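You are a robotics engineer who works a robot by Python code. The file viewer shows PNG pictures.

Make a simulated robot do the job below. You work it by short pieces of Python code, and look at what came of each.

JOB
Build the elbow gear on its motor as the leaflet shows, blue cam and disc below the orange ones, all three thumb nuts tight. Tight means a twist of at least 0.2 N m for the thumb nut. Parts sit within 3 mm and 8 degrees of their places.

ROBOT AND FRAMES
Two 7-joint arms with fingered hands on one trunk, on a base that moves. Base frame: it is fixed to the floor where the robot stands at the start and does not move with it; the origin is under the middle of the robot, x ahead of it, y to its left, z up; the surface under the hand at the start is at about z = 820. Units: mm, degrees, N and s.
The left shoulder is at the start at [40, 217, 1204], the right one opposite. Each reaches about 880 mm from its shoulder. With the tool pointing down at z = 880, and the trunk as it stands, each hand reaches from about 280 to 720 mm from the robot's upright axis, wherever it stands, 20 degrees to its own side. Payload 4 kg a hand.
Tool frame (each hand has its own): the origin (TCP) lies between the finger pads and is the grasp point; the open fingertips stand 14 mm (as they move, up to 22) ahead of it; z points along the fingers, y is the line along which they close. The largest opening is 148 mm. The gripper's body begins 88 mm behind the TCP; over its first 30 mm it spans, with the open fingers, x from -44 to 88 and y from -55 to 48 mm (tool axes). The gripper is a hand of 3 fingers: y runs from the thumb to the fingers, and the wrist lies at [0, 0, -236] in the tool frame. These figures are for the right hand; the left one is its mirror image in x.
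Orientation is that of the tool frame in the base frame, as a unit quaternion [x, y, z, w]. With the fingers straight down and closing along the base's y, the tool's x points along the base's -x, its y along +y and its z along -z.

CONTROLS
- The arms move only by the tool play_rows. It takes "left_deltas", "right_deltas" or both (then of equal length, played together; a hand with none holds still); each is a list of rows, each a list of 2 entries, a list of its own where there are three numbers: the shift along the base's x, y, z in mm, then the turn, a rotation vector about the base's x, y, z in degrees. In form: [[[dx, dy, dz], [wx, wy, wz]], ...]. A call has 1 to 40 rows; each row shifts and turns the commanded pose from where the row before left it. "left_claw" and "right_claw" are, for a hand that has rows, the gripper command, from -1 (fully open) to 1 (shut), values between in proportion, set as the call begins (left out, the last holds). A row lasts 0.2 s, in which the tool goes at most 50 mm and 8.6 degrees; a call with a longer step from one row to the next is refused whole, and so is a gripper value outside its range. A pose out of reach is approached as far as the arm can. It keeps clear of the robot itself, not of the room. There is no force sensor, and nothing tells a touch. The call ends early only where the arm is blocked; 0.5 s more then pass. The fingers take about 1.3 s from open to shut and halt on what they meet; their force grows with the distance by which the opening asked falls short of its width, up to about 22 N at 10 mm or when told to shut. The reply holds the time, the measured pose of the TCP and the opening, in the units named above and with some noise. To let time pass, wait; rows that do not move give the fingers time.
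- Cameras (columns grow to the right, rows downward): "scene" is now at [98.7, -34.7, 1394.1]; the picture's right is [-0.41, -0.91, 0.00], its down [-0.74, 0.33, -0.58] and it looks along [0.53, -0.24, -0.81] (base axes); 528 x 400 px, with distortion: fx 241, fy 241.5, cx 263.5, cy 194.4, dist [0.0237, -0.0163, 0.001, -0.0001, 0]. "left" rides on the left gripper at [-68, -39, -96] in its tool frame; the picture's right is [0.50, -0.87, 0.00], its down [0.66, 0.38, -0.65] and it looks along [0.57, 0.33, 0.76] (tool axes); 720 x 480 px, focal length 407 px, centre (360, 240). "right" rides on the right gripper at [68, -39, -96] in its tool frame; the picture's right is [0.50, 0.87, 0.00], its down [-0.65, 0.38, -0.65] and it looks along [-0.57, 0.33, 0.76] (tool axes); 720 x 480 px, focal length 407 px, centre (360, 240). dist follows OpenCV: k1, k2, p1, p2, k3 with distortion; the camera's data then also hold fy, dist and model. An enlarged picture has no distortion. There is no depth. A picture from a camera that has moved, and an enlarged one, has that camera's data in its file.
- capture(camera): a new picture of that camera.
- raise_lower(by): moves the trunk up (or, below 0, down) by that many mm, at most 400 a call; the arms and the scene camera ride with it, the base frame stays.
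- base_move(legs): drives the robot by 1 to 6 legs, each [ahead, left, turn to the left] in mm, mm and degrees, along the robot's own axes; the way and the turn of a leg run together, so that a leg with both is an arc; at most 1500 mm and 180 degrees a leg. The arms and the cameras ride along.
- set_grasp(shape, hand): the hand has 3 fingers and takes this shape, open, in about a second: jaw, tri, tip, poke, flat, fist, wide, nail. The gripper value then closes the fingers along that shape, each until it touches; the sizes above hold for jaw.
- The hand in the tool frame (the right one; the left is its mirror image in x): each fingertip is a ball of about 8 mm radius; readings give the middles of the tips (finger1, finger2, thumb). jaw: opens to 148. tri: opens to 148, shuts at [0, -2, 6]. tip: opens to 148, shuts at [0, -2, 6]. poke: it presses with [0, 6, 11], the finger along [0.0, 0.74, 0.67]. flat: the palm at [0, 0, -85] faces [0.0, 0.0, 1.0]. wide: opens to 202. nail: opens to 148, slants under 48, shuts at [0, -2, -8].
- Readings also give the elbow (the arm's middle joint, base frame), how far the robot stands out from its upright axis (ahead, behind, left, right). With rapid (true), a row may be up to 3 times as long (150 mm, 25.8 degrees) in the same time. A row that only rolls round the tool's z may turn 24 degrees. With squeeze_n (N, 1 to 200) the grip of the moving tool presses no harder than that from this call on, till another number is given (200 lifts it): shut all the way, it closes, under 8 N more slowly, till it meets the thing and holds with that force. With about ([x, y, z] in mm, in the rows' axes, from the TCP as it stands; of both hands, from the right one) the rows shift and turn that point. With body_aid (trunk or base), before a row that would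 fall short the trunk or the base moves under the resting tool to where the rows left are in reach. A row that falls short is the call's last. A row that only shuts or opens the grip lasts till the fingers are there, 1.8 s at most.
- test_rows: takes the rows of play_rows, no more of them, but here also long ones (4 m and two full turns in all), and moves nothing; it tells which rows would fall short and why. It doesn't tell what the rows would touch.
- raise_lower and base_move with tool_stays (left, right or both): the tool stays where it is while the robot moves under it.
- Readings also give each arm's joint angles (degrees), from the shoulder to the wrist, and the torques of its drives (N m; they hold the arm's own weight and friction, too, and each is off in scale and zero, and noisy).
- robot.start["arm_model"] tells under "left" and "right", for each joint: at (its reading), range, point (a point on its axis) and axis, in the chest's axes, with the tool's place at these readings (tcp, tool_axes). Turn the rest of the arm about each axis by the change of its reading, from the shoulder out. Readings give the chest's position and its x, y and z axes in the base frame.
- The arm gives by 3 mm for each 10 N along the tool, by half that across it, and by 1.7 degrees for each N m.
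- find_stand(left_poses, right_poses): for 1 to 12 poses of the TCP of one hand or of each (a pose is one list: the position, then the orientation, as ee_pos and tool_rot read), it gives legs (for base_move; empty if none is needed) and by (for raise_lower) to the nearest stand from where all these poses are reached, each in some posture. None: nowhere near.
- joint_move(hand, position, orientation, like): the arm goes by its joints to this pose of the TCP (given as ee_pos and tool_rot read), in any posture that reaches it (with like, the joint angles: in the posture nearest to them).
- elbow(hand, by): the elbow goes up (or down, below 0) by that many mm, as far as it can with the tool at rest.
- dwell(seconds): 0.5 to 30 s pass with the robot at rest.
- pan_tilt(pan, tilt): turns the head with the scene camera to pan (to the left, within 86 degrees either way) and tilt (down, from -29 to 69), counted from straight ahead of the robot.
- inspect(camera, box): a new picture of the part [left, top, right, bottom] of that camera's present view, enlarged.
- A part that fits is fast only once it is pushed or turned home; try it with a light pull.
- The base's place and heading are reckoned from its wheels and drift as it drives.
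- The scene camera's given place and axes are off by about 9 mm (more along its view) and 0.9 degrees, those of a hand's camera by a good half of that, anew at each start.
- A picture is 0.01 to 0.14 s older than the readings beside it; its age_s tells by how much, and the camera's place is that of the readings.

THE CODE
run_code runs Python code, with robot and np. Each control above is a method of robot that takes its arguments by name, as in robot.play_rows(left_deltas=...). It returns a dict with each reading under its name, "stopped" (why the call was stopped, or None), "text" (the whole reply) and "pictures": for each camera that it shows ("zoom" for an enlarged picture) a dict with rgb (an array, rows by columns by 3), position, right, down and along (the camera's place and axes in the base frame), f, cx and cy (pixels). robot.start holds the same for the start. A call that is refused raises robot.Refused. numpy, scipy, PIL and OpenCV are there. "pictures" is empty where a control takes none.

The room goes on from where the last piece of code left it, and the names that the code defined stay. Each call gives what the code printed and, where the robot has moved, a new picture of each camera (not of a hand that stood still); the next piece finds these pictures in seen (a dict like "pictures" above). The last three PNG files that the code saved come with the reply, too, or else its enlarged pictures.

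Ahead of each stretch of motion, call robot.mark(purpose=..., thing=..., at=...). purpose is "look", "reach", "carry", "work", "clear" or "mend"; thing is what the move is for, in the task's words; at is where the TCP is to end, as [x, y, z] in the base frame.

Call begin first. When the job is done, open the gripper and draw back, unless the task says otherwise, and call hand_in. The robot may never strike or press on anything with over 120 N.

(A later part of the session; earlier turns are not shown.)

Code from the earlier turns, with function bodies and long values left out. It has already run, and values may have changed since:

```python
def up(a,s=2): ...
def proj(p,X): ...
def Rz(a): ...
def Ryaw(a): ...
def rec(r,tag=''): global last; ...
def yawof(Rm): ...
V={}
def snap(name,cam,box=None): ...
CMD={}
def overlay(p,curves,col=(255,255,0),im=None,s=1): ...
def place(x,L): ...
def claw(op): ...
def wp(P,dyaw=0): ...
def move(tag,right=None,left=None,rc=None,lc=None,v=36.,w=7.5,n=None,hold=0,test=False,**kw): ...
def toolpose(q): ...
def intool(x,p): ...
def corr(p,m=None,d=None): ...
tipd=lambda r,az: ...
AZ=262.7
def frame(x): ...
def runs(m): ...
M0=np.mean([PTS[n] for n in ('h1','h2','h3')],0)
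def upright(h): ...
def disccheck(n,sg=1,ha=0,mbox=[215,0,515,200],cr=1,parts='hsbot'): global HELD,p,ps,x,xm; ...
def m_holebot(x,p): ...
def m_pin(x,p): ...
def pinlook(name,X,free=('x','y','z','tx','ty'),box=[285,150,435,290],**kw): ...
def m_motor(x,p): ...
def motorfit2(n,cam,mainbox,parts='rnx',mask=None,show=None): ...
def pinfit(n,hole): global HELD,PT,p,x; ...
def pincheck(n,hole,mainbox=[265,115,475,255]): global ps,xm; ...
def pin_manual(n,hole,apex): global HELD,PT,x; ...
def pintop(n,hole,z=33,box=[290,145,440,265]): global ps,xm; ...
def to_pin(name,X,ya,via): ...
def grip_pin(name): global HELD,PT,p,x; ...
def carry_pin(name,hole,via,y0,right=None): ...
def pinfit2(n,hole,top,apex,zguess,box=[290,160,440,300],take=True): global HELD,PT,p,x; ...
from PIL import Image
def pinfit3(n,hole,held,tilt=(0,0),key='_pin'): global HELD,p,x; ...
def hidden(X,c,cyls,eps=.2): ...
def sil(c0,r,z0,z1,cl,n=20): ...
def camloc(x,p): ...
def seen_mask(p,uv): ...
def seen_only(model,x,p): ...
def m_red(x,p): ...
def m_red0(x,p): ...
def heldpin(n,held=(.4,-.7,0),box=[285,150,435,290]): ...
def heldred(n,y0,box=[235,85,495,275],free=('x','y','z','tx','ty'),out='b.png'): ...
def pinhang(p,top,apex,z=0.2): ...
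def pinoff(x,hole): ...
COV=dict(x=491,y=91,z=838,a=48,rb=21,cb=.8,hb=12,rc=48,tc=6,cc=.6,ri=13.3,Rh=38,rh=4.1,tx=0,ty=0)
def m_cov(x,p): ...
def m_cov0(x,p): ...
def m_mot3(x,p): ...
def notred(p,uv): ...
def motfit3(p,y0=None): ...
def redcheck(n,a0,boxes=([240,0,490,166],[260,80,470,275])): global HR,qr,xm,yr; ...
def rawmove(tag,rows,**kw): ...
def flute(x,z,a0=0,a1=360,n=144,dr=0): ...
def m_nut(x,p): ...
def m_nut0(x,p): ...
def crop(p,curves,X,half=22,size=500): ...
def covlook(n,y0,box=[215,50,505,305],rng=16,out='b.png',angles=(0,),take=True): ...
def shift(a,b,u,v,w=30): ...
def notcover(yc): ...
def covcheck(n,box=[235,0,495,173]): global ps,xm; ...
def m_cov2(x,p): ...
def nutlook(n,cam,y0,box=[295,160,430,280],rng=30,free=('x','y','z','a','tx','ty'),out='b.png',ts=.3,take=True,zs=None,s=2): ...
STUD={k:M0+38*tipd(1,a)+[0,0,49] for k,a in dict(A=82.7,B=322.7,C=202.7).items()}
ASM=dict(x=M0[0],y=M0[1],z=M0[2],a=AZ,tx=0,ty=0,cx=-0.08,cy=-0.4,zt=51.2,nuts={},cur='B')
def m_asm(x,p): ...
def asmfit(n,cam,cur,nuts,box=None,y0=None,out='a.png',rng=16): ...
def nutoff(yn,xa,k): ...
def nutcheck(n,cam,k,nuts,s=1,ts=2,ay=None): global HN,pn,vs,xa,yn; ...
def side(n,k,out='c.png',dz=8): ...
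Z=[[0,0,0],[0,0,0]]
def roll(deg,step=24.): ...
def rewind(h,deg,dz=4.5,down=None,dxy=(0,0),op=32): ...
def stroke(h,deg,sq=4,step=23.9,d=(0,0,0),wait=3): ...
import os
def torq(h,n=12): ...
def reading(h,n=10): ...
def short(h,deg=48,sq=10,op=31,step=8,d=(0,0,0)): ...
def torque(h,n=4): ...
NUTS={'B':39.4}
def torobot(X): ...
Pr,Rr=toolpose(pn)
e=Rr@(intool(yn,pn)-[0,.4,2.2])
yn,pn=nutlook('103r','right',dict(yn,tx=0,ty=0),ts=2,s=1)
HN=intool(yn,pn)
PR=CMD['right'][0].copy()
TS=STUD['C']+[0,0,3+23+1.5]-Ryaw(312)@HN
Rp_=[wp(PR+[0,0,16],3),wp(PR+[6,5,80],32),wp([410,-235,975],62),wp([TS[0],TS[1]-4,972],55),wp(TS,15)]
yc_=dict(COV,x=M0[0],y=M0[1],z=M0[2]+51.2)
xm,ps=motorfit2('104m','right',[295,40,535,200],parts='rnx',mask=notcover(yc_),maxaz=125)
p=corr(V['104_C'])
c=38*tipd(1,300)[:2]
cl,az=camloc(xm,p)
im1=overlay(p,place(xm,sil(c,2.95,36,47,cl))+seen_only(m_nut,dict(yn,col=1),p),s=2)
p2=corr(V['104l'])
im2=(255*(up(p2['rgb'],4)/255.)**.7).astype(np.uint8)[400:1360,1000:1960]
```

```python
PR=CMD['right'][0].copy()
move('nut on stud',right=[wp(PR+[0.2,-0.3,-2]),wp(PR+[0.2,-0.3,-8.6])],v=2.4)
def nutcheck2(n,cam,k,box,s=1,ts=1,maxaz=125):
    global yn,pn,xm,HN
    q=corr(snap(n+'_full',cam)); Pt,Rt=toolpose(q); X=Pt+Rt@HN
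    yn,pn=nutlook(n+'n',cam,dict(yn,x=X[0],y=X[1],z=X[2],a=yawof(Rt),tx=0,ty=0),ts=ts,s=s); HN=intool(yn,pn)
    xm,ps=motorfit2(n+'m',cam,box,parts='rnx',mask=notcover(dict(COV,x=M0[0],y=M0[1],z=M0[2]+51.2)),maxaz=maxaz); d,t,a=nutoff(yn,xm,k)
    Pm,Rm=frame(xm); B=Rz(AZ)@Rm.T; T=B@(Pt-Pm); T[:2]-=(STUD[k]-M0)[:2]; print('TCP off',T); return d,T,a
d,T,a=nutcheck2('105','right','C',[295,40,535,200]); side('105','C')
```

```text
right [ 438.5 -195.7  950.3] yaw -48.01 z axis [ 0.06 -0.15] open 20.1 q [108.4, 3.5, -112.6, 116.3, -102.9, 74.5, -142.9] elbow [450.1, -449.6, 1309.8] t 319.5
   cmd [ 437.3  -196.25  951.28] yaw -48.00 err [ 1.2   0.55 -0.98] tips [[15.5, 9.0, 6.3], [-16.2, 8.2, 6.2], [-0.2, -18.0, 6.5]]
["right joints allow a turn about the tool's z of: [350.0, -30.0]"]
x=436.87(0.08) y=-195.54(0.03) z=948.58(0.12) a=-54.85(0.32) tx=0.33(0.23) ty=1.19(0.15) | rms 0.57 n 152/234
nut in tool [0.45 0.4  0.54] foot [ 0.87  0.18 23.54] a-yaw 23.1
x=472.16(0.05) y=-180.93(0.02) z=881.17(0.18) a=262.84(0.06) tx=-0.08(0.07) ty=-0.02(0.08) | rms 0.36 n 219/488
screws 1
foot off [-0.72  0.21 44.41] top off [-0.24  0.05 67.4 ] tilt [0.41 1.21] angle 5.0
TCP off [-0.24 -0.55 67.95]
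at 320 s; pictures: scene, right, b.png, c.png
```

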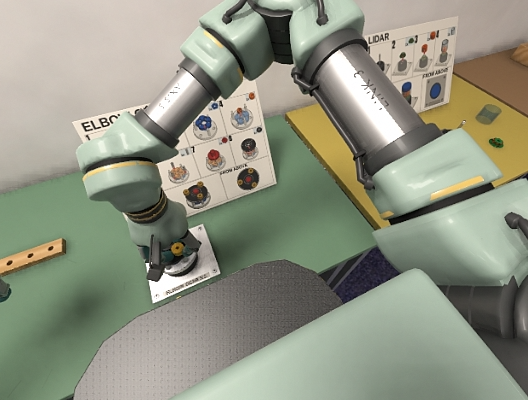

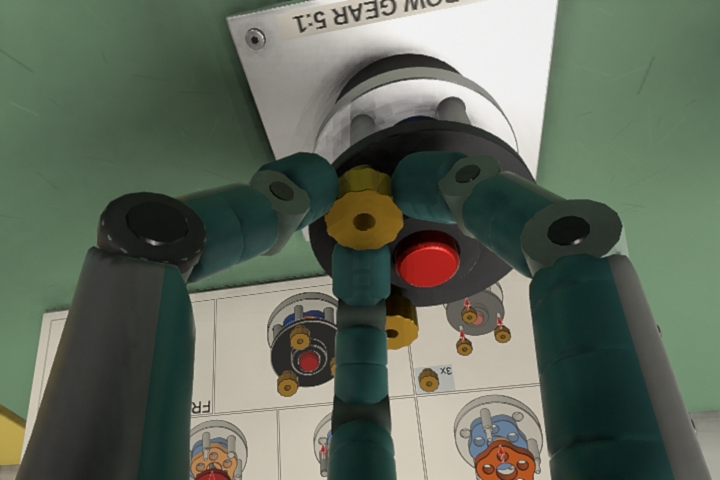

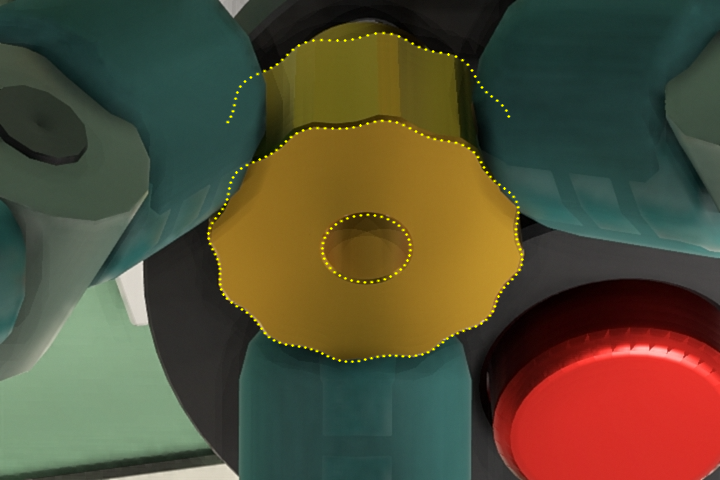

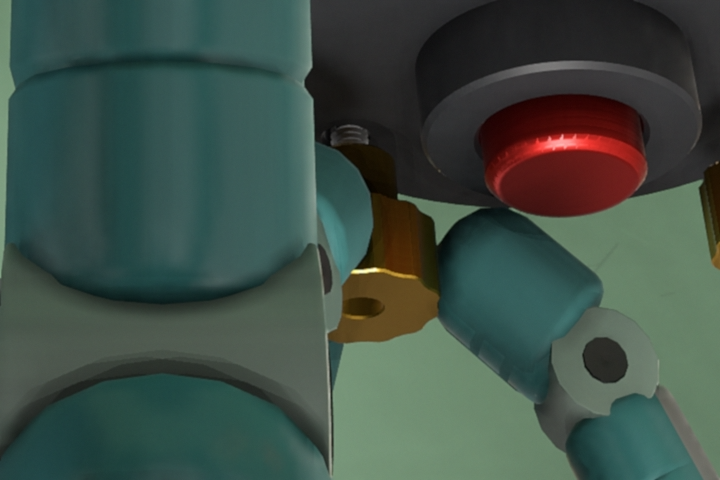

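```python
robot.mark(purpose='work',thing='thumb nut',at=list(CMD['right'][0]))
rawmove('stroke',dict(right=roll(-354,23.9)))
d,T,a=nutcheck2('106','right','C',[295,40,535,200]); side('106','C')
```

```text
right [ 437.4 -196.   950.1] yaw -42.09 z axis [0.08 0.21] open 20.6 q [71.1, 5.8, -73.6, 116.5, -158.0, 143.1, 174.2] elbow [441.1, -460.6, 1095.2] t 323.1
   cmd [ 437.3  -196.25  951.28] yaw -42.00 err [ 0.1   0.25 -1.18] tips [[15.7, 9.5, 5.8], [-16.2, 8.2, 6.2], [-0.2, -18.0, 6.5]] tq [18.33, -3.28, 3.41, 1.44, 0.07, 0.19, -0.03]
["right joints allow a turn about the tool's z of: [0.0, -360.0]"]
x=436.89(0.08) y=-195.27(0.03) z=948.90(0.12) a=-47.90(0.32) tx=0.04(0.24) ty=1.27(0.15) | rms 0.59 n 150/234
nut in tool [0.18 0.62 0.79] foot [ 0.49  0.27 23.78] a-yaw 24.1
x=472.09(0.03) y=-180.71(0.02) z=882.54(0.09) a=262.82(0.02) tx=-0.05(0.03) ty=-0.00(0.03) | rms 0.39 n 243/632
screws 2
foot off [-0.68  0.17 43.35] top off [-0.17  0.13 66.35] tilt [0.09 1.27] angle 12.0
TCP off [-0.44 -0.45 67.14]
at 323 s; pictures: scene, right, b.png, c.png
```

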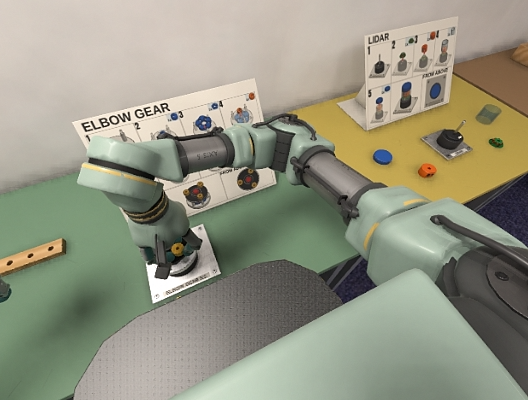

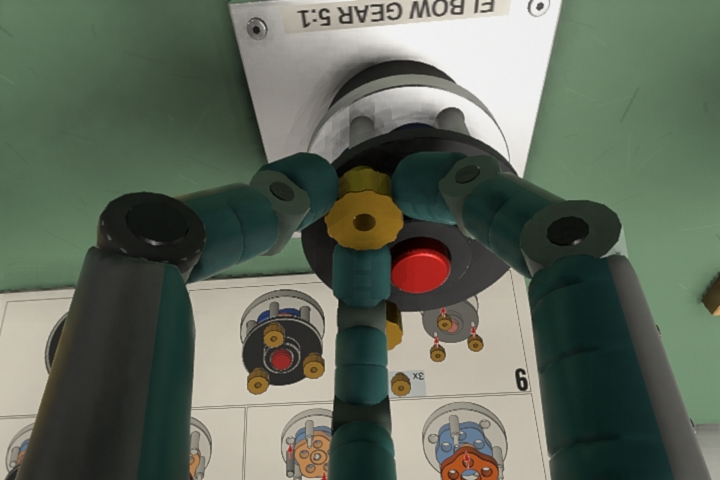

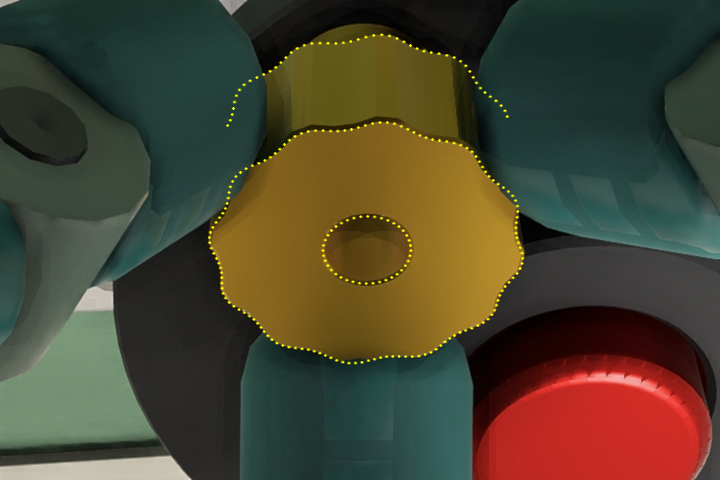

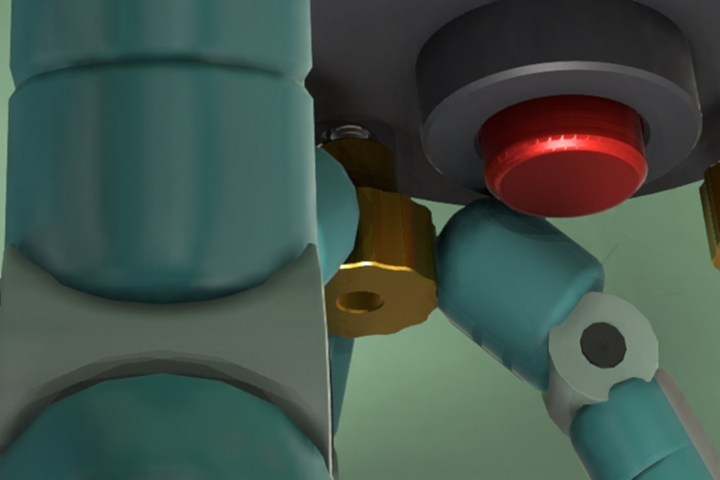

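```python
def cycle(n,k,box,h='right',want=68.4,up_=73.8,deg=354):
    global T,HN
    dz=up_-T[2]; rewind(h,deg,dz=dz,down=up_-want,dxy=tuple(-T[:2]*.5))
    stroke(h,deg)
    HN=np.array([0,.3,want-(d[2]+23-1)]); return nutcheck2(n,h,k,box)
for n in ('107','108','109'):
    d,T,a=cycle(n,'C',[295,40,535,200])
    if last['stopped'] or abs(T[0])>2 or abs(T[1])>2: break
side('109','C')
```

```text
right [ 439.  -195.   951.1] yaw -47.80 z axis [ 0.1  -0.05] open 30.6 q [107.3, 3.9, -111.4, 116.0, -104.1, 76.4, -143.7] elbow [447.5, -450.0, 1304.7] t 327.1
   cmd [ 437.52 -196.03  952.54] yaw -48.00 err [ 1.48  1.03 -1.44] tips [[21.7, 11.2, 6.7], [-20.9, 11.7, 7.2], [0.3, -23.9, 6.5]] tq [18.12, 1.99, 3.66, -0.55, -0.01, -0.1, -0.09]
["right joints allow a turn about the tool's z of: [350.0, -30.0]"]
right [ 437.4 -195.2  950.3] yaw -41.94 z axis [-0.02  0.25] open 21.4 q [70.7, 5.5, -73.3, 116.1, -158.9, 144.0, 173.0] elbow [443.8, -458.0, 1094.4] t 332.1
   cmd [ 437.52 -196.03  952.54] yaw -42.00 err [-0.12  0.83 -2.24] tips [[14.2, 9.5, 5.1], [-15.0, 9.7, 5.7], [-0.4, -19.3, 5.9]] tq [18.12, -4.14, 3.54, 1.3, 0.05, 0.02, 0.06]
["right joints allow a turn about the tool's z of: [0.0, -360.0]"]
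x=437.11(0.07) y=-195.62(0.02) z=948.07(0.10) a=-38.01(0.26) tx=0.30(0.19) ty=1.10(0.13) | rms 0.51 n 150/234
nut in tool [ 0.18 -0.57  2.57] foot [ 0.51 -0.82 25.57] a-yaw 3.9
x=472.49(0.06) y=-180.96(0.02) z=882.78(0.19) a=262.84(0.06) tx=-0.04(0.07) ty=-0.09(0.08) | rms 0.34 n 215/488
screws 1
foot off [-0.74  0.17 42.34] top off [-0.26  0.04 65.34] tilt [0.34 1.19] angle 21.9
TCP off [ 0.26  0.32 67.9 ]
right [ 437.3 -194.8  951.9] yaw -47.54 z axis [0.15 0.06] open 33.0 q [107.8, 3.9, -111.8, 116.6, -103.7, 75.6, -143.3] elbow [444.8, -450.9, 1305.2] t 336.0
   cmd [ 437.39 -196.19  953.04] yaw -48.00 err [-0.09  1.39 -1.14] tips [[19.6, 11.5, 6.3], [-20.8, 11.8, 5.7], [-0.6, -24.3, 5.7]] tq [19.08, 1.19, 3.42, -0.29, -0.03, -0.13, -0.02]
["right joints allow a turn about the tool's z of: [350.0, -30.0]"]
right [ 437.4 -195.5  950.6] yaw -42.09 z axis [-0.02  0.26] open 21.6 q [71.3, 5.8, -73.4, 116.6, -157.8, 143.3, 174.2] elbow [444.5, -462.3, 1095.8] t 340.9
   cmd [ 437.39 -196.19  953.04] yaw -42.00 err [ 0.01  0.69 -2.44] tips [[15.1, 10.9, 6.0], [-17.2, 8.6, 5.8], [0.1, -18.0, 5.6]] tq [17.59, -2.51, 3.64, 1.69, 0.21, 0.59, 0.02]
["right joints allow a turn about the tool's z of: [0.0, -360.0]"]
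x=435.92(0.07) y=-194.04(0.02) z=946.39(0.10) a=-55.63(0.25) tx=-0.56(0.19) ty=-0.67(0.13) | rms 0.47 n 149/234
nut in tool [-0.03  0.49  4.39] foot [-0.47  0.42 27.38] a-yaw 16.4
x=471.22(0.03) y=-179.49(0.02) z=882.50(0.08) a=262.74(0.02) tx=-0.03(0.03) ty=-0.13(0.03) | rms 0.38 n 253/632
screws 2
foot off [ 0.1  -0.1  40.96] top off [-0.11  0.11 63.95] tilt [-0.54 -0.54] angle 4.3
TCP off [-0.45 -0.26 68.34]
right [ 438.9 -196.4  951.6] yaw -47.90 z axis [0.05 0.1 ] open 31.9 q [108.2, 4.0, -111.9, 116.4, -103.1, 75.5, -143.6] elbow [444.5, -449.3, 1307.0] t 344.8
   cmd [ 437.61 -196.06  953.1 ] yaw -48.00 err [ 1.29 -0.34 -1.5 ] tips [[20.9, 11.9, 4.9], [-22.4, 12.3, 6.5], [0.4, -23.3, 4.9]] tq [17.96, 2.13, 3.58, -1.06, -0.01, -0.08, -0.07]
["right joints allow a turn about the tool's z of: [350.0, -30.0]"]
right [ 437.2 -195.9  951.5] yaw -42.09 z axis [-0.24  0.34] open 20.8 q [71.3, 5.6, -73.4, 116.3, -157.6, 143.4, 174.1] elbow [442.1, -461.0, 1094.9] t 349.5
   cmd [ 437.61 -196.06  953.1 ] yaw -42.00 err [-0.41  0.16 -1.6 ] tips [[16.3, 8.7, 6.4], [-16.6, 8.9, 5.7], [0.0, -18.0, 5.5]] tq [17.41, -4.31, 4.46, 2.26, 0.27, 0.32, -0.04]
["right joints allow a turn about the tool's z of: [0.0, -360.0]"]
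x=436.12(0.07) y=-194.35(0.02) z=945.27(0.10) a=-48.07(0.25) tx=-0.46(0.19) ty=-0.60(0.13) | rms 0.49 n 154/234
nut in tool [0.07 0.53 5.15] foot [-0.42  0.59 28.14] a-yaw 24.0
x=471.37(0.03) y=-179.72(0.02) z=882.18(0.08) a=262.80(0.02) tx=-0.02(0.03) ty=-0.03(0.03) | rms 0.39 n 253/632
screws 2
foot off [ 0.04 -0.1  40.1 ] top off [-0.19  0.08 63.1 ] tilt [-0.44 -0.57] angle 11.8
TCP off [-0.46 -0.39 68.25]
at 350 s; pictures: scene, b.png, c.png
```

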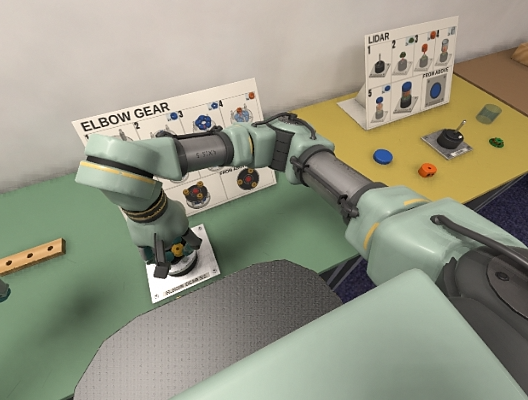

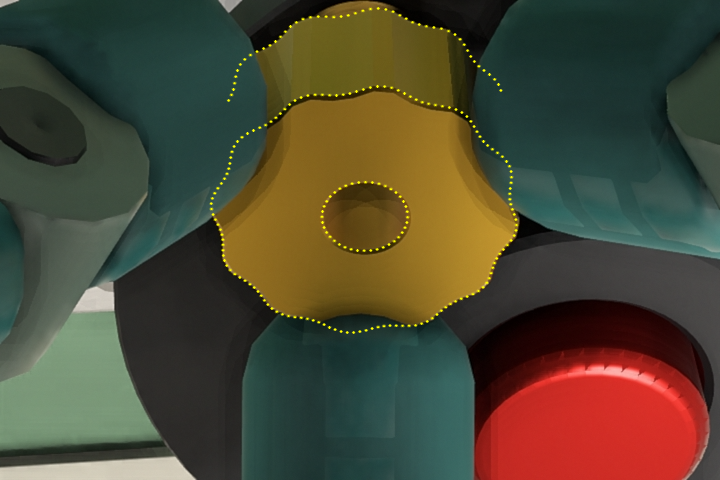

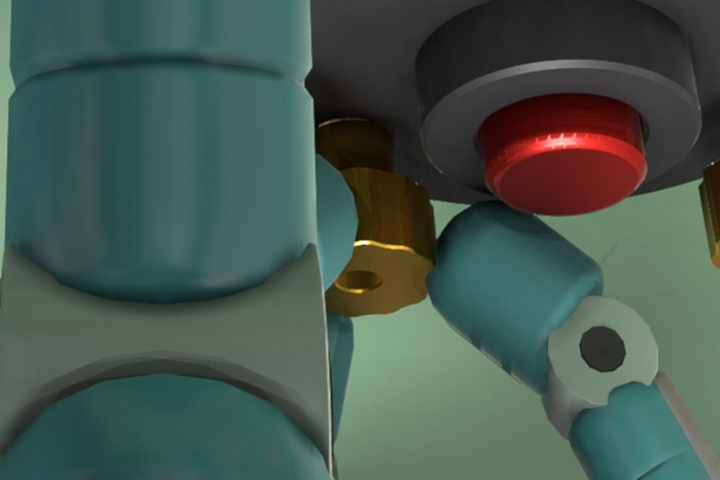

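```python
d,T,a=cycle('110','C',[295,40,535,200],want=68.0); side('110','C')
```

```text
right [ 437.7 -195.   952.2] yaw -47.44 z axis [ 0.06 -0.15] open 31.4 q [107.7, 3.8, -111.6, 116.4, -103.8, 76.0, -143.7] elbow [444.5, -448.5, 1306.7] t 353.4
   cmd [ 437.84 -195.86  952.85] yaw -48.00 err [-0.14  0.86 -0.65] tips [[20.7, 11.7, 6.2], [-21.2, 11.6, 6.1], [0.4, -23.9, 6.0]] tq [18.05, 1.29, 3.65, -0.74, -0.01, -0.05, -0.05]
["right joints allow a turn about the tool's z of: [350.0, -30.0]"]
right [ 438.6 -194.2  957.3] yaw -41.94 z axis [-0.07  0.15] open 19.6 q [71.7, 5.5, -73.2, 115.9, -157.6, 143.7, 173.5] elbow [444.9, -459.5, 1100.7] t 358.5
   cmd [ 437.84 -195.86  952.85] yaw -42.00 err [0.76 1.66 4.45] tips [[13.1, 3.9, 3.8], [-10.3, 10.3, 3.6], [-0.1, -12.9, 4.0]] tq [14.12, -0.5, 2.22, 1.21, 0.1, 0.32, 0.14]
["right joints allow a turn about the tool's z of: [0.0, -360.0]"]
x=435.88(0.80) y=-196.04(0.13) z=948.57(1.09) a=-52.09(0.71) tx=-0.85(0.54) ty=0.63(0.92) | rms 0.62 n 56/234
nut in tool [ 0.46 -2.2   7.16] foot [ 0.32 -2.64 30.16] a-yaw 19.7
x=471.86(0.05) y=-180.49(0.02) z=882.47(0.18) a=262.81(0.06) tx=-0.01(0.07) ty=-0.05(0.07) | rms 0.33 n 232/488
screws 1
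foot off [-1.17 -1.16 43.13] top off [-0.9  -0.83 66.13] tilt [-0.84  0.69] angle 7.8
TCP off [ 0.94  0.47 73.29]
at 358 s; pictures: scene, right, b.png, c.png
```

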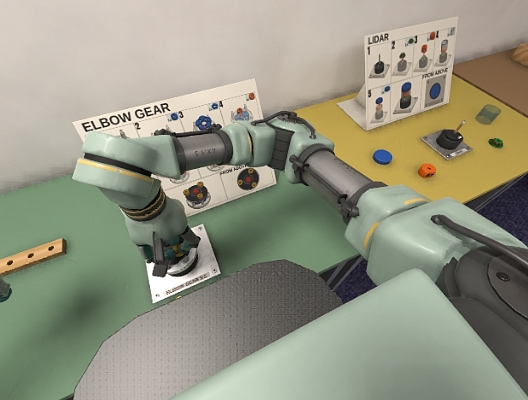

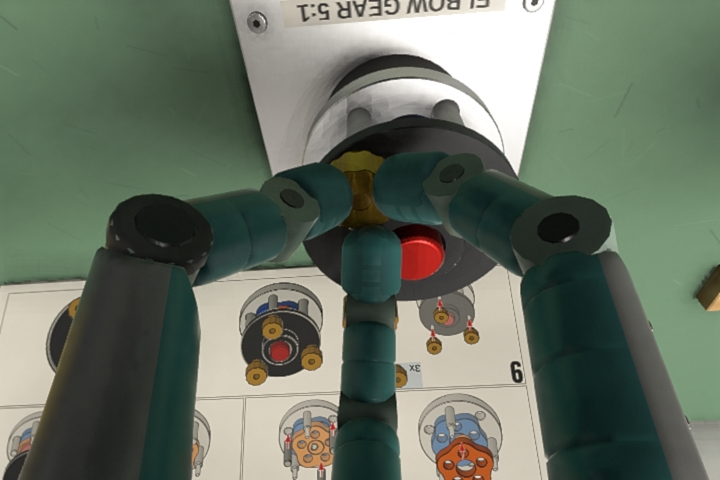

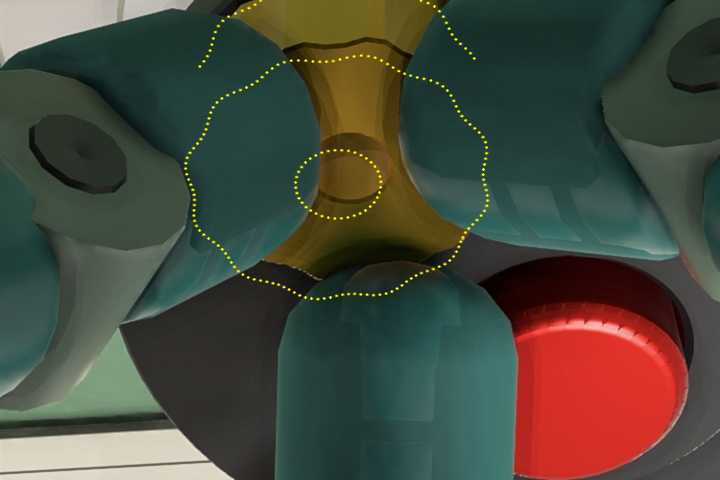

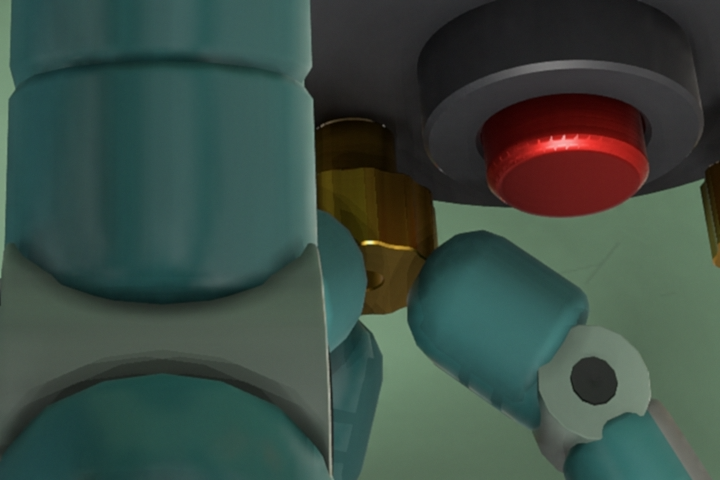

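```python
rewind('right',119,dz=6,down=8.8,dxy=(0,0))
HN=np.array([0,.3,2.2]); q=corr(snap('111_full','right')); Image.fromarray(q['rgb']).save('a.png')
d,T,a=nutcheck('111','right','C',NUTS,ts=1); side('111','C')
```

```text
right [ 438.1 -194.7  947.6] yaw 77.50 z axis [-0.07  0.09] open 31.2 q [86.7, 7.9, -90.5, 116.1, -129.1, 110.0, 77.9] elbow [456.8, -474.7, 1185.9] t 360.4
   cmd [ 437.84 -195.86  950.05] yaw 77.00 err [ 0.26  1.16 -2.45] tips [[20.6, 12.1, 6.2], [-20.1, 11.5, 6.3], [0.1, -24.2, 5.9]] tq [18.76, -0.93, 3.95, 0.05, 0.1, 0.3, -0.09]
["right joints allow a turn about the tool's z of: [120.0, -260.0]"]
x=437.31(0.02) y=-195.94(0.06) z=944.54(0.08) a=69.95(0.20) tx=0.82(0.11) ty=0.45(0.14) | rms 0.49 n 235/234
nut in tool [0.58 0.1  3.74] foot [ 0.31  0.31 26.74] a-yaw 22.5
x=472.16(0.08) y=-181.47(0.09) z=882.26(0.07) a=262.60(0.10) tx=0.02(0.06) ty=-0.01(0.06) cx=-0.61(0.03) cy=-0.10(0.06) | rms 0.41 n 371/1368
foot off [ 0.05  0.47 39.3 ] top off [ 0.24  0.15 62.29] tilt [0.8  0.46] angle 10.0
TCP off [ 0.47  0.7  66.04]
at 360 s; pictures: scene, right, b.png, a.png, c.png
```

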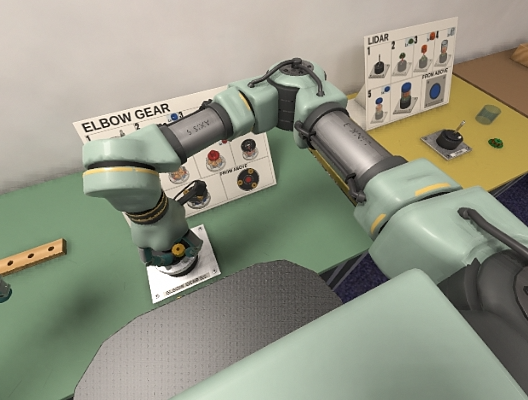

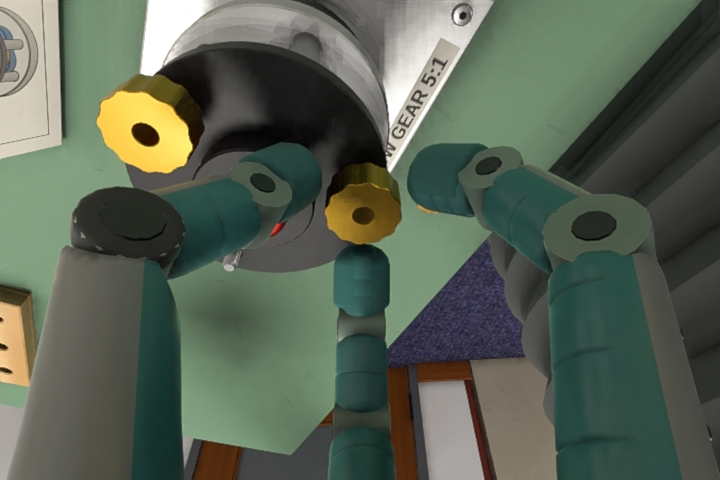

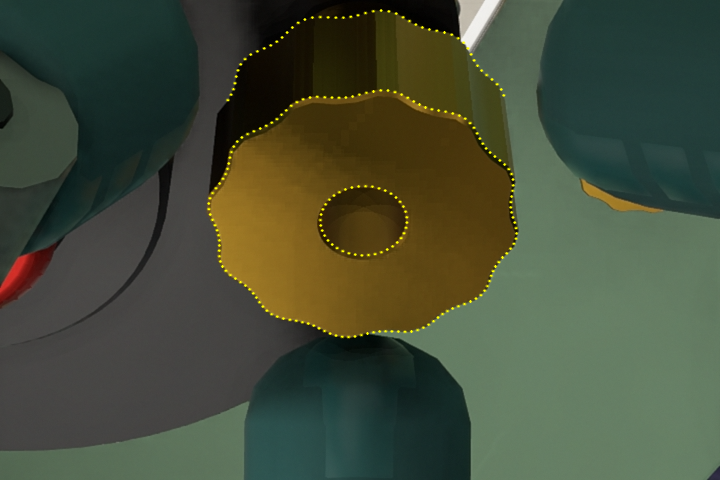

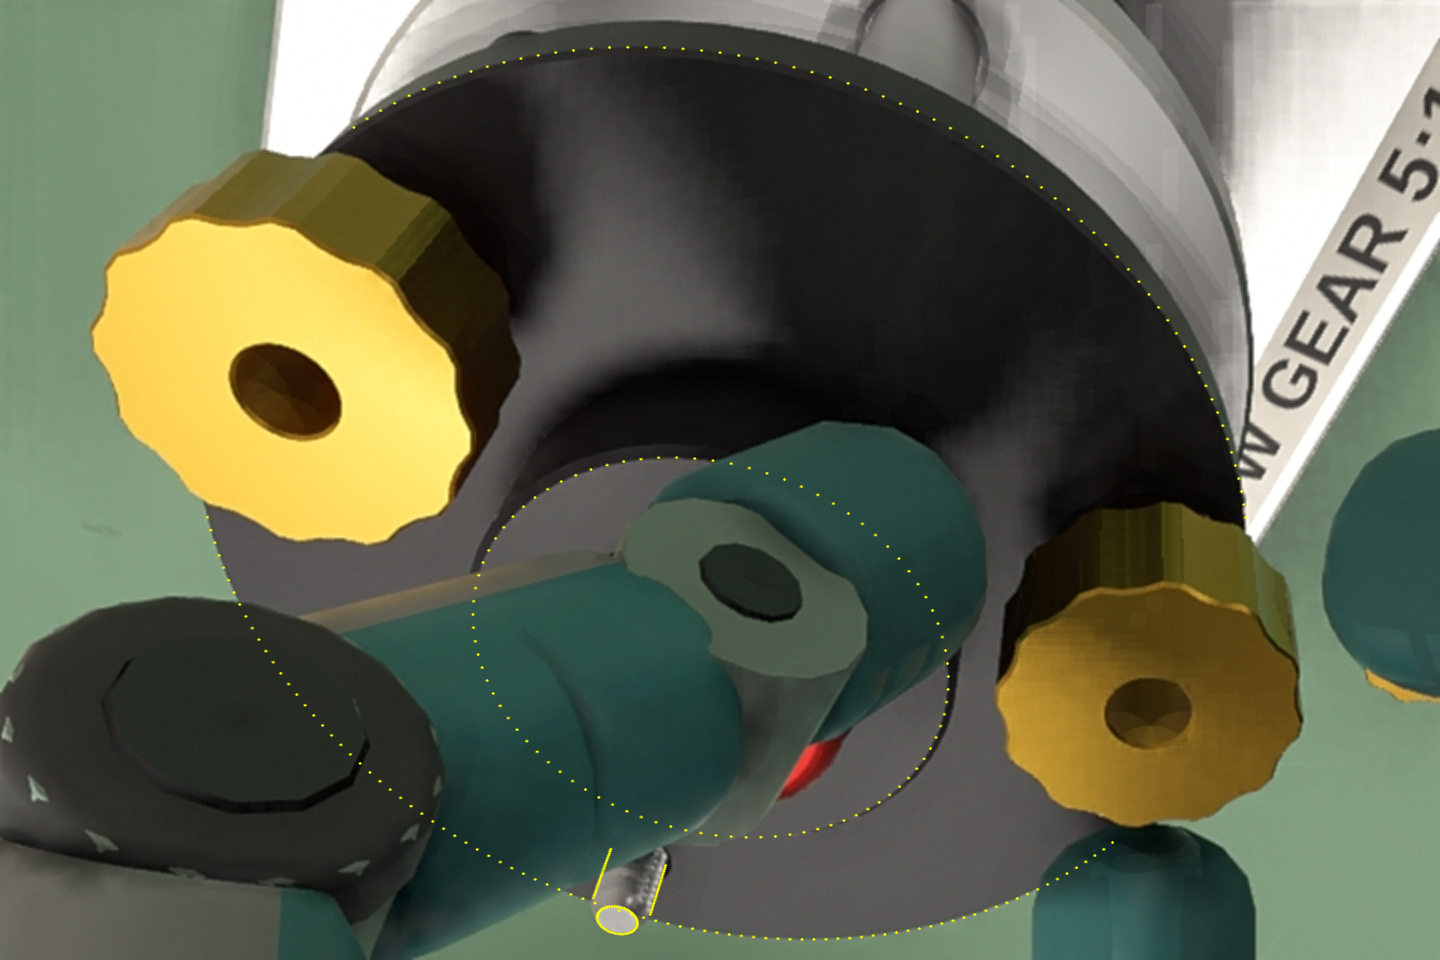

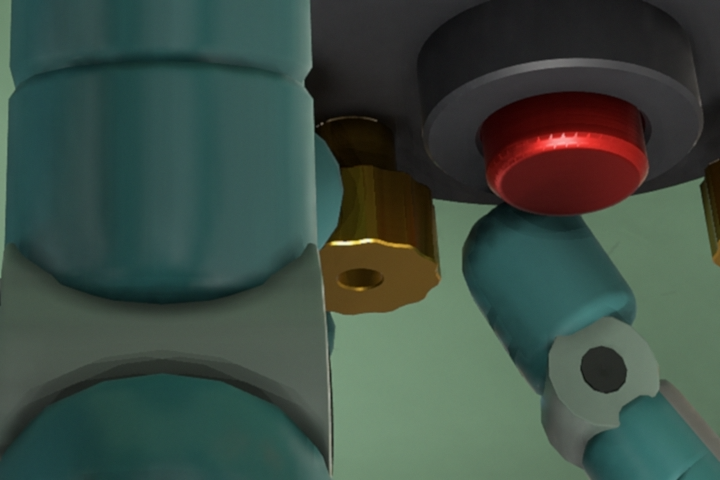

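```python
stroke('right',24,sq=10,step=3,d=(-.3,-.3,-.7),wait=3)
d,T,a=nutcheck('112','right','C',NUTS,ts=1); os.remove('a.png')
torque('right',3)
```

```text
right [ 437.6 -195.2  948.9] yaw 54.10 z axis [-0.41  0.05] open 19.7 q [83.9, 7.9, -87.7, 115.9, -132.7, 114.9, 98.2] elbow [453.8, -474.0, 1167.9] t 363.8
   cmd [ 437.54 -196.16  949.35] yaw 53.00 err [ 0.06  0.96 -0.45] tips [[15.9, 8.9, 5.9], [-13.4, 10.3, 5.1], [0.5, -18.6, 6.1]] tq [17.82, 1.09, 3.34, 0.56, 0.22, 1.0, 0.22]
["right joints allow a turn about the tool's z of: [100.0, -280.0]"]
x=435.98(0.02) y=-195.50(0.07) z=944.86(0.10) a=55.66(0.28) tx=0.82(0.12) ty=0.19(0.21) | rms 0.49 n 152/234
nut in tool [0.88 0.38 2.94] foot [ 0.51  0.45 25.94] a-yaw 1.5
x=471.03(0.08) y=-180.14(0.07) z=881.76(0.05) a=262.73(0.10) tx=-0.11(0.04) ty=0.06(0.05) cx=-0.70(0.03) cy=0.03(0.06) | rms 0.47 n 406/1368
foot off [-0.12 -0.43 40.04] top off [-0.07 -0.8  63.03] tilt [0.93 0.13] angle 25.6
TCP off [ 0.77 -0.32 65.97]
j7 [0.15, 0.27, 0.21] mean 0.210 yaw [54. 54. 54.] tips [[15.9, 8.9, 5.9], [-15.6, 8.8, 5.9], [0.5, -18.6, 6.1]]
at 365 s; pictures: scene, right, b.png
```

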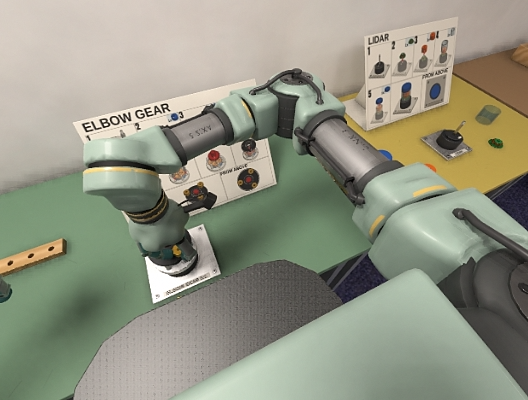

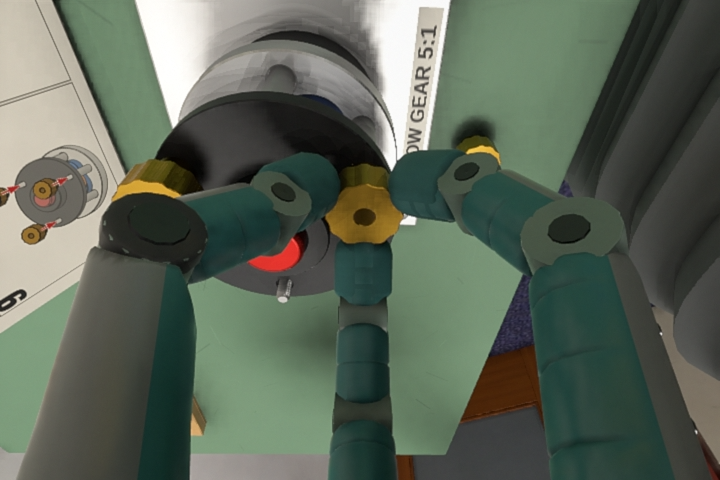

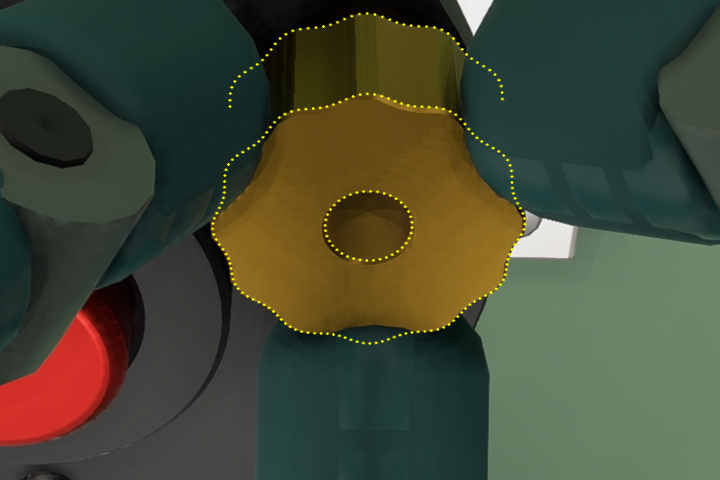

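```python
rawmove('tighten',dict(right=roll(-14,2)))
d,T,a=nutcheck('113','right','C',NUTS,ts=1); os.remove('a.png')
torque('right',3)
```

```text
right [ 437.1 -195.6  949.1] yaw 39.73 z axis [-0.55  0.17] open 19.7 q [82.2, 7.7, -85.1, 116.0, -135.5, 119.0, 110.2] elbow [455.5, -472.7, 1157.1] t 367.0
   cmd [ 437.54 -196.16  949.35] yaw 39.00 err [-0.44  0.56 -0.25] tips [[14.2, 9.9, 5.9], [-16.9, 7.2, 6.3], [0.5, -18.6, 6.1]] tq [17.84, -1.75, 3.93, 1.14, 0.3, 0.54, 0.14]
["right joints allow a turn about the tool's z of: [80.0, -300.0]"]
x=437.94(0.03) y=-196.26(0.07) z=944.64(0.10) a=23.77(0.26) tx=0.81(0.14) ty=-0.18(0.21) | rms 0.47 n 149/234
nut in tool [0.18 0.07 3.04] foot [-0.21  0.13 26.04] a-yaw 14.0
x=472.82(0.08) y=-181.67(0.08) z=882.39(0.06) a=262.77(0.10) tx=0.05(0.05) ty=-0.11(0.05) cx=-0.65(0.03) cy=0.07(0.06) | rms 0.45 n 392/1368
foot off [ 0.31  0.48 39.33] top off [ 0.28  0.17 62.33] tilt [ 0.77 -0.07] angle 23.7
TCP off [ 0.49  0.23 65.37]
j7 [0.06, 0.15, 0.09] mean 0.100 yaw [39.73 39.73 39.73] tips [[14.2, 8.4, 6.0], [-15.1, 8.2, 6.3], [0.5, -18.6, 6.1]]
at 369 s; pictures: scene, right, b.png
```

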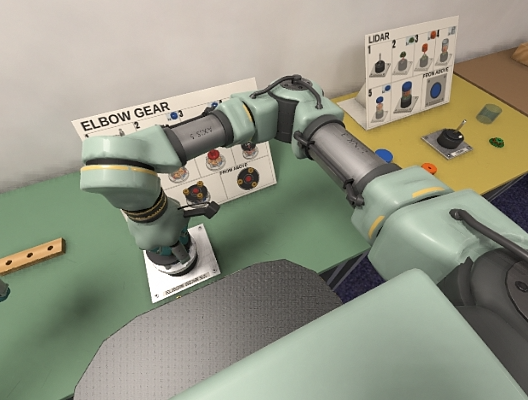

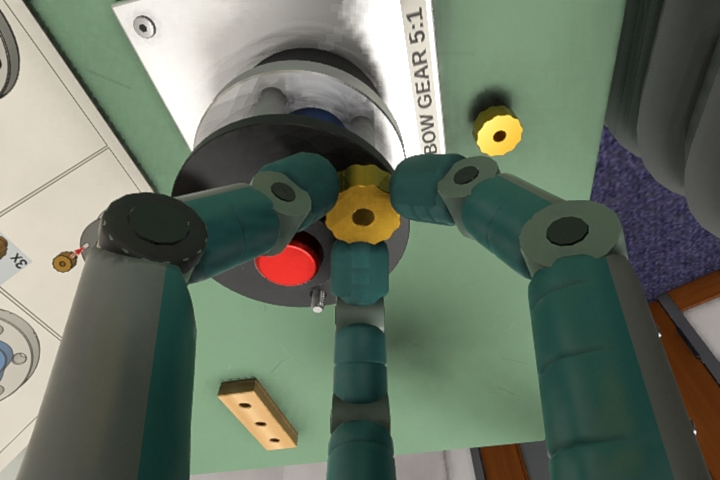

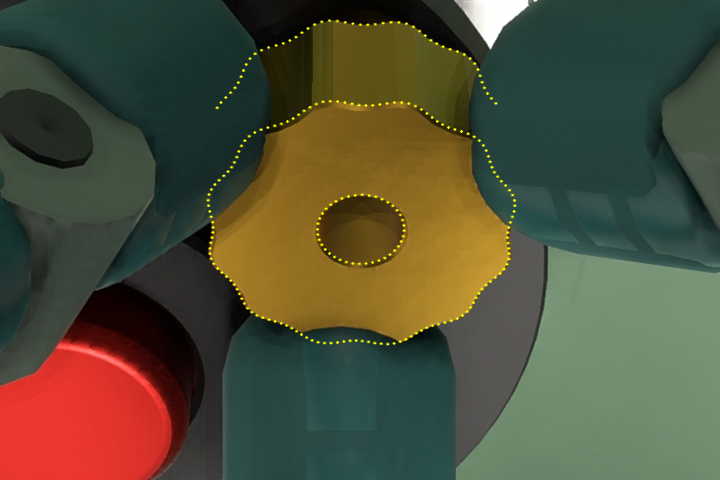

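```python
rawmove('tighten',dict(right=[Z,Z]+roll(-14,3.5)),right_claw=1,squeeze_n=16)
d,T,a=nutcheck('114','right','C',NUTS,ts=1); os.remove('a.png')
torque('right',1)
```

```text
right [ 437.7 -195.5  948.8] yaw 26.02 z axis [-0.36  0.03] open 20.2 q [80.7, 7.6, -83.6, 116.2, -138.3, 122.1, 122.2] elbow [454.7, -471.7, 1149.7] t 370.1
   cmd [ 437.54 -196.16  949.35] yaw 25.00 err [ 0.16  0.66 -0.55] tips [[16.7, 6.2, 4.9], [-12.6, 10.2, 6.6], [0.0, -17.2, 5.6]] tq [17.27, -0.47, 3.56, 1.6, 0.55, 1.33, 0.24]
["right joints allow a turn about the tool's z of: [70.0, -310.0]"]
x=435.42(0.04) y=-196.26(0.07) z=944.08(0.11) a=23.93(0.26) tx=0.60(0.16) ty=-0.47(0.21) | rms 0.49 n 139/234
nut in tool [0.8  0.32 2.78] foot [ 0.43  0.42 25.78] a-yaw 27.8
x=470.41(0.08) y=-181.35(0.09) z=881.76(0.07) a=262.73(0.10) tx=0.07(0.06) ty=-0.08(0.04) cx=-0.35(0.05) cy=0.03(0.07) | rms 0.46 n 279/1368
foot off [ 0.3   0.06 39.39] top off [ 0.14 -0.15 62.39] tilt [ 0.52 -0.4 ] angle 23.9
TCP off [ 1.02 -0.07 65.17]
j7 [0.23] mean 0.230 yaw [25.88] tips [[16.7, 6.2, 4.9], [-12.6, 10.2, 6.6], [0.0, -17.2, 5.6]]
at 371 s; pictures: scene, right, b.png
```

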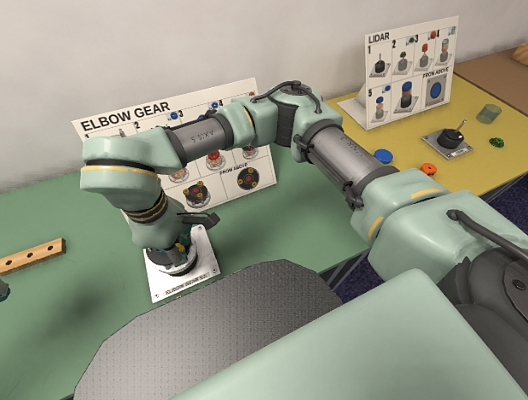

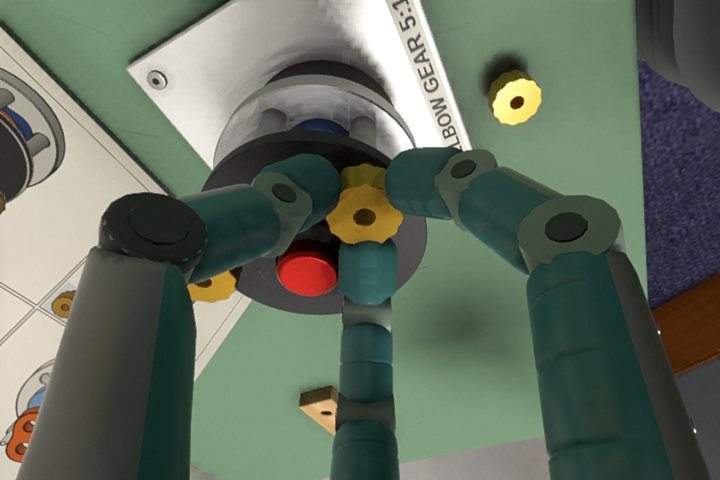

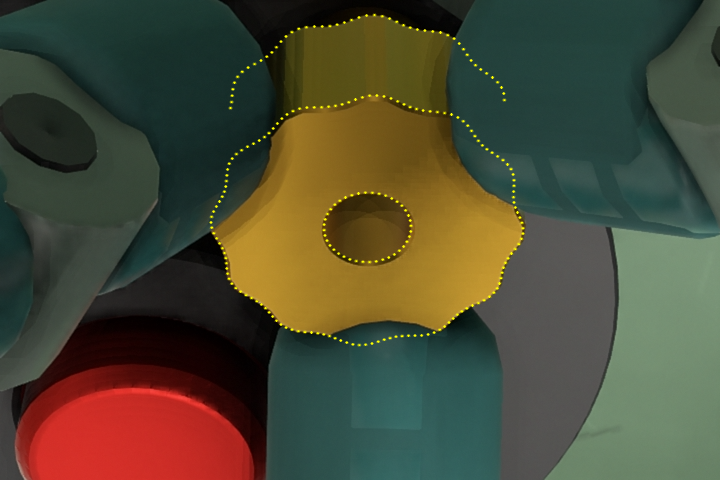

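```python
torque('right',2)
d,T,a=nutcheck('115','right','C',NUTS,ts=1); os.remove('a.png')
```

```text
j7 [0.2, 0.24] mean 0.220 yaw [26.02 25.88] tips [[15.3, 7.8, 4.9], [-14.4, 8.4, 5.7], [0.0, -17.2, 5.6]]
x=435.40(0.04) y=-195.34(0.07) z=944.69(0.11) a=21.65(0.28) tx=0.72(0.17) ty=-0.27(0.21) | rms 0.49 n 138/234
nut in tool [0.48 0.24 2.84] foot [ 0.14  0.4  25.84] a-yaw 25.8
x=470.76(0.09) y=-179.66(0.09) z=881.83(0.07) a=262.79(0.10) tx=-0.05(0.06) ty=0.16(0.04) cx=-0.21(0.04) cy=0.09(0.07) | rms 0.49 n 275/1368
foot off [-0.32 -0.72 39.75] top off [-0.49 -1.03 62.75] tilt [ 0.77 -0.42] angle 21.6
TCP off [ 0.06 -1.03 65.59]
at 372 s; pictures: scene, b.png
```

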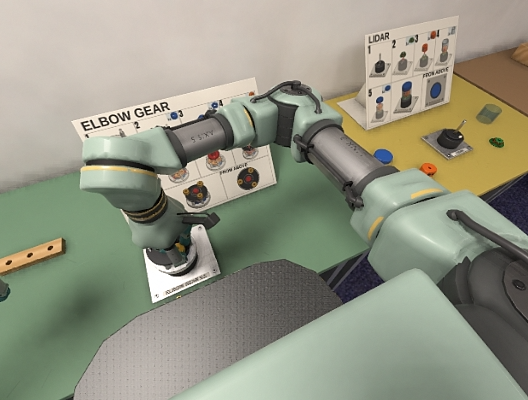

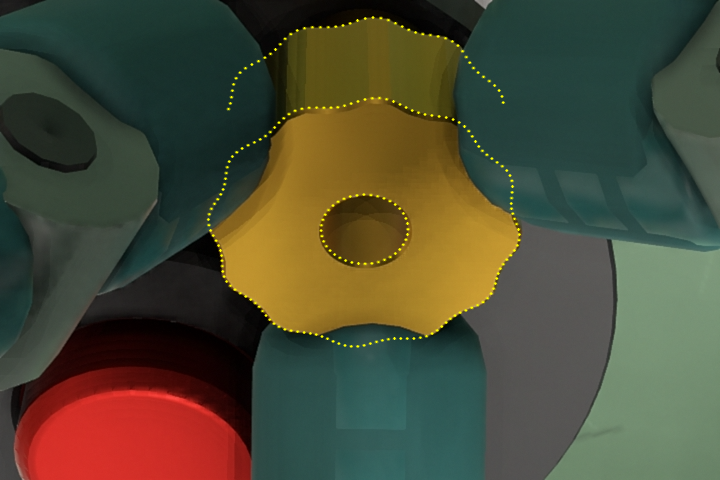

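```python
rawmove('back',{'right':[Z]+roll(47)},right_claw=claw(31))
d,T,a=nutcheck('116','right','C',NUTS,ts=1); os.remove('a.png')
stroke('right',9,sq=18,step=1.5,d=(-T[0]*.6,-T[1]*.6,(65.4-T[2])*.8),wait=3)
d,T,a=nutcheck('117','right','C',NUTS,ts=1); os.remove('a.png')
```

```text
right [ 437.8 -194.5  948. ] yaw 72.43 z axis [-0.18 -0.14] open 30.8 q [86.8, 7.7, -90.0, 116.0, -129.1, 111.0, 82.4] elbow [457.8, -471.6, 1185.0] t 373.6
   cmd [ 437.54 -196.16  949.35] yaw 72.00 err [ 0.26  1.66 -1.35] tips [[19.7, 10.5, 5.6], [-19.9, 12.2, 6.8], [0.1, -22.9, 6.3]] tq [18.22, -0.26, 4.01, 0.57, -0.17, -0.19, 0.04]
["right joints allow a turn about the tool's z of: [110.0, -270.0]"]
x=436.33(0.02) y=-194.05(0.05) z=945.91(0.08) a=82.94(0.20) tx=0.94(0.11) ty=0.36(0.14) | rms 0.49 n 235/234
nut in tool [ 0.64 -0.1   3.1 ] foot [ 0.24  0.12 26.1 ] a-yaw 10.5
x=471.37(0.08) y=-178.64(0.08) z=882.97(0.07) a=262.63(0.10) tx=0.03(0.05) ty=-0.02(0.06) cx=-0.68(0.03) cy=-0.07(0.06) | rms 0.49 n 356/1368
foot off [-0.09 -0.38 39.96] top off [ 0.06 -0.75 62.96] tilt [0.91 0.38] angle 23.0
TCP off [ 0.16 -0.1  66.06]
right [ 436.8 -194.4  947. ] yaw 63.76 z axis [-0.28  0.23] open 21.5 q [85.5, 8.0, -88.9, 116.2, -130.7, 112.5, 90.1] elbow [455.6, -476.4, 1177.8] t 376.2
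   cmd [ 437.44 -196.11  948.82] yaw 63.00 err [-0.64  1.71 -1.82] tips [[14.9, 8.2, 4.9], [-14.1, 9.3, 5.1], [0.1, -16.9, 5.0]] tq [19.92, 0.1, 4.07, 0.55, 0.14, 0.87, 0.07]
["right joints allow a turn about the tool's z of: [110.0, -270.0]"]
x=437.18(0.02) y=-195.57(0.07) z=943.73(0.09) a=52.90(0.24) tx=0.90(0.12) ty=0.22(0.21) | rms 0.46 n 150/234
nut in tool [0.7  0.15 1.65] foot [ 0.46  0.29 24.65] a-yaw 19.1
x=472.10(0.08) y=-181.31(0.09) z=881.82(0.07) a=262.67(0.10) tx=-0.03(0.05) ty=-0.07(0.05) cx=-0.71(0.03) cy=-0.03(0.06) | rms 0.45 n 408/1368
foot off [ 0.1   0.73 38.95] top off [ 0.22  0.35 61.94] tilt [0.94 0.3 ] angle 22.9
TCP off [ 0.67  0.91 63.6 ]
at 376 s; pictures: scene, right, b.png
```

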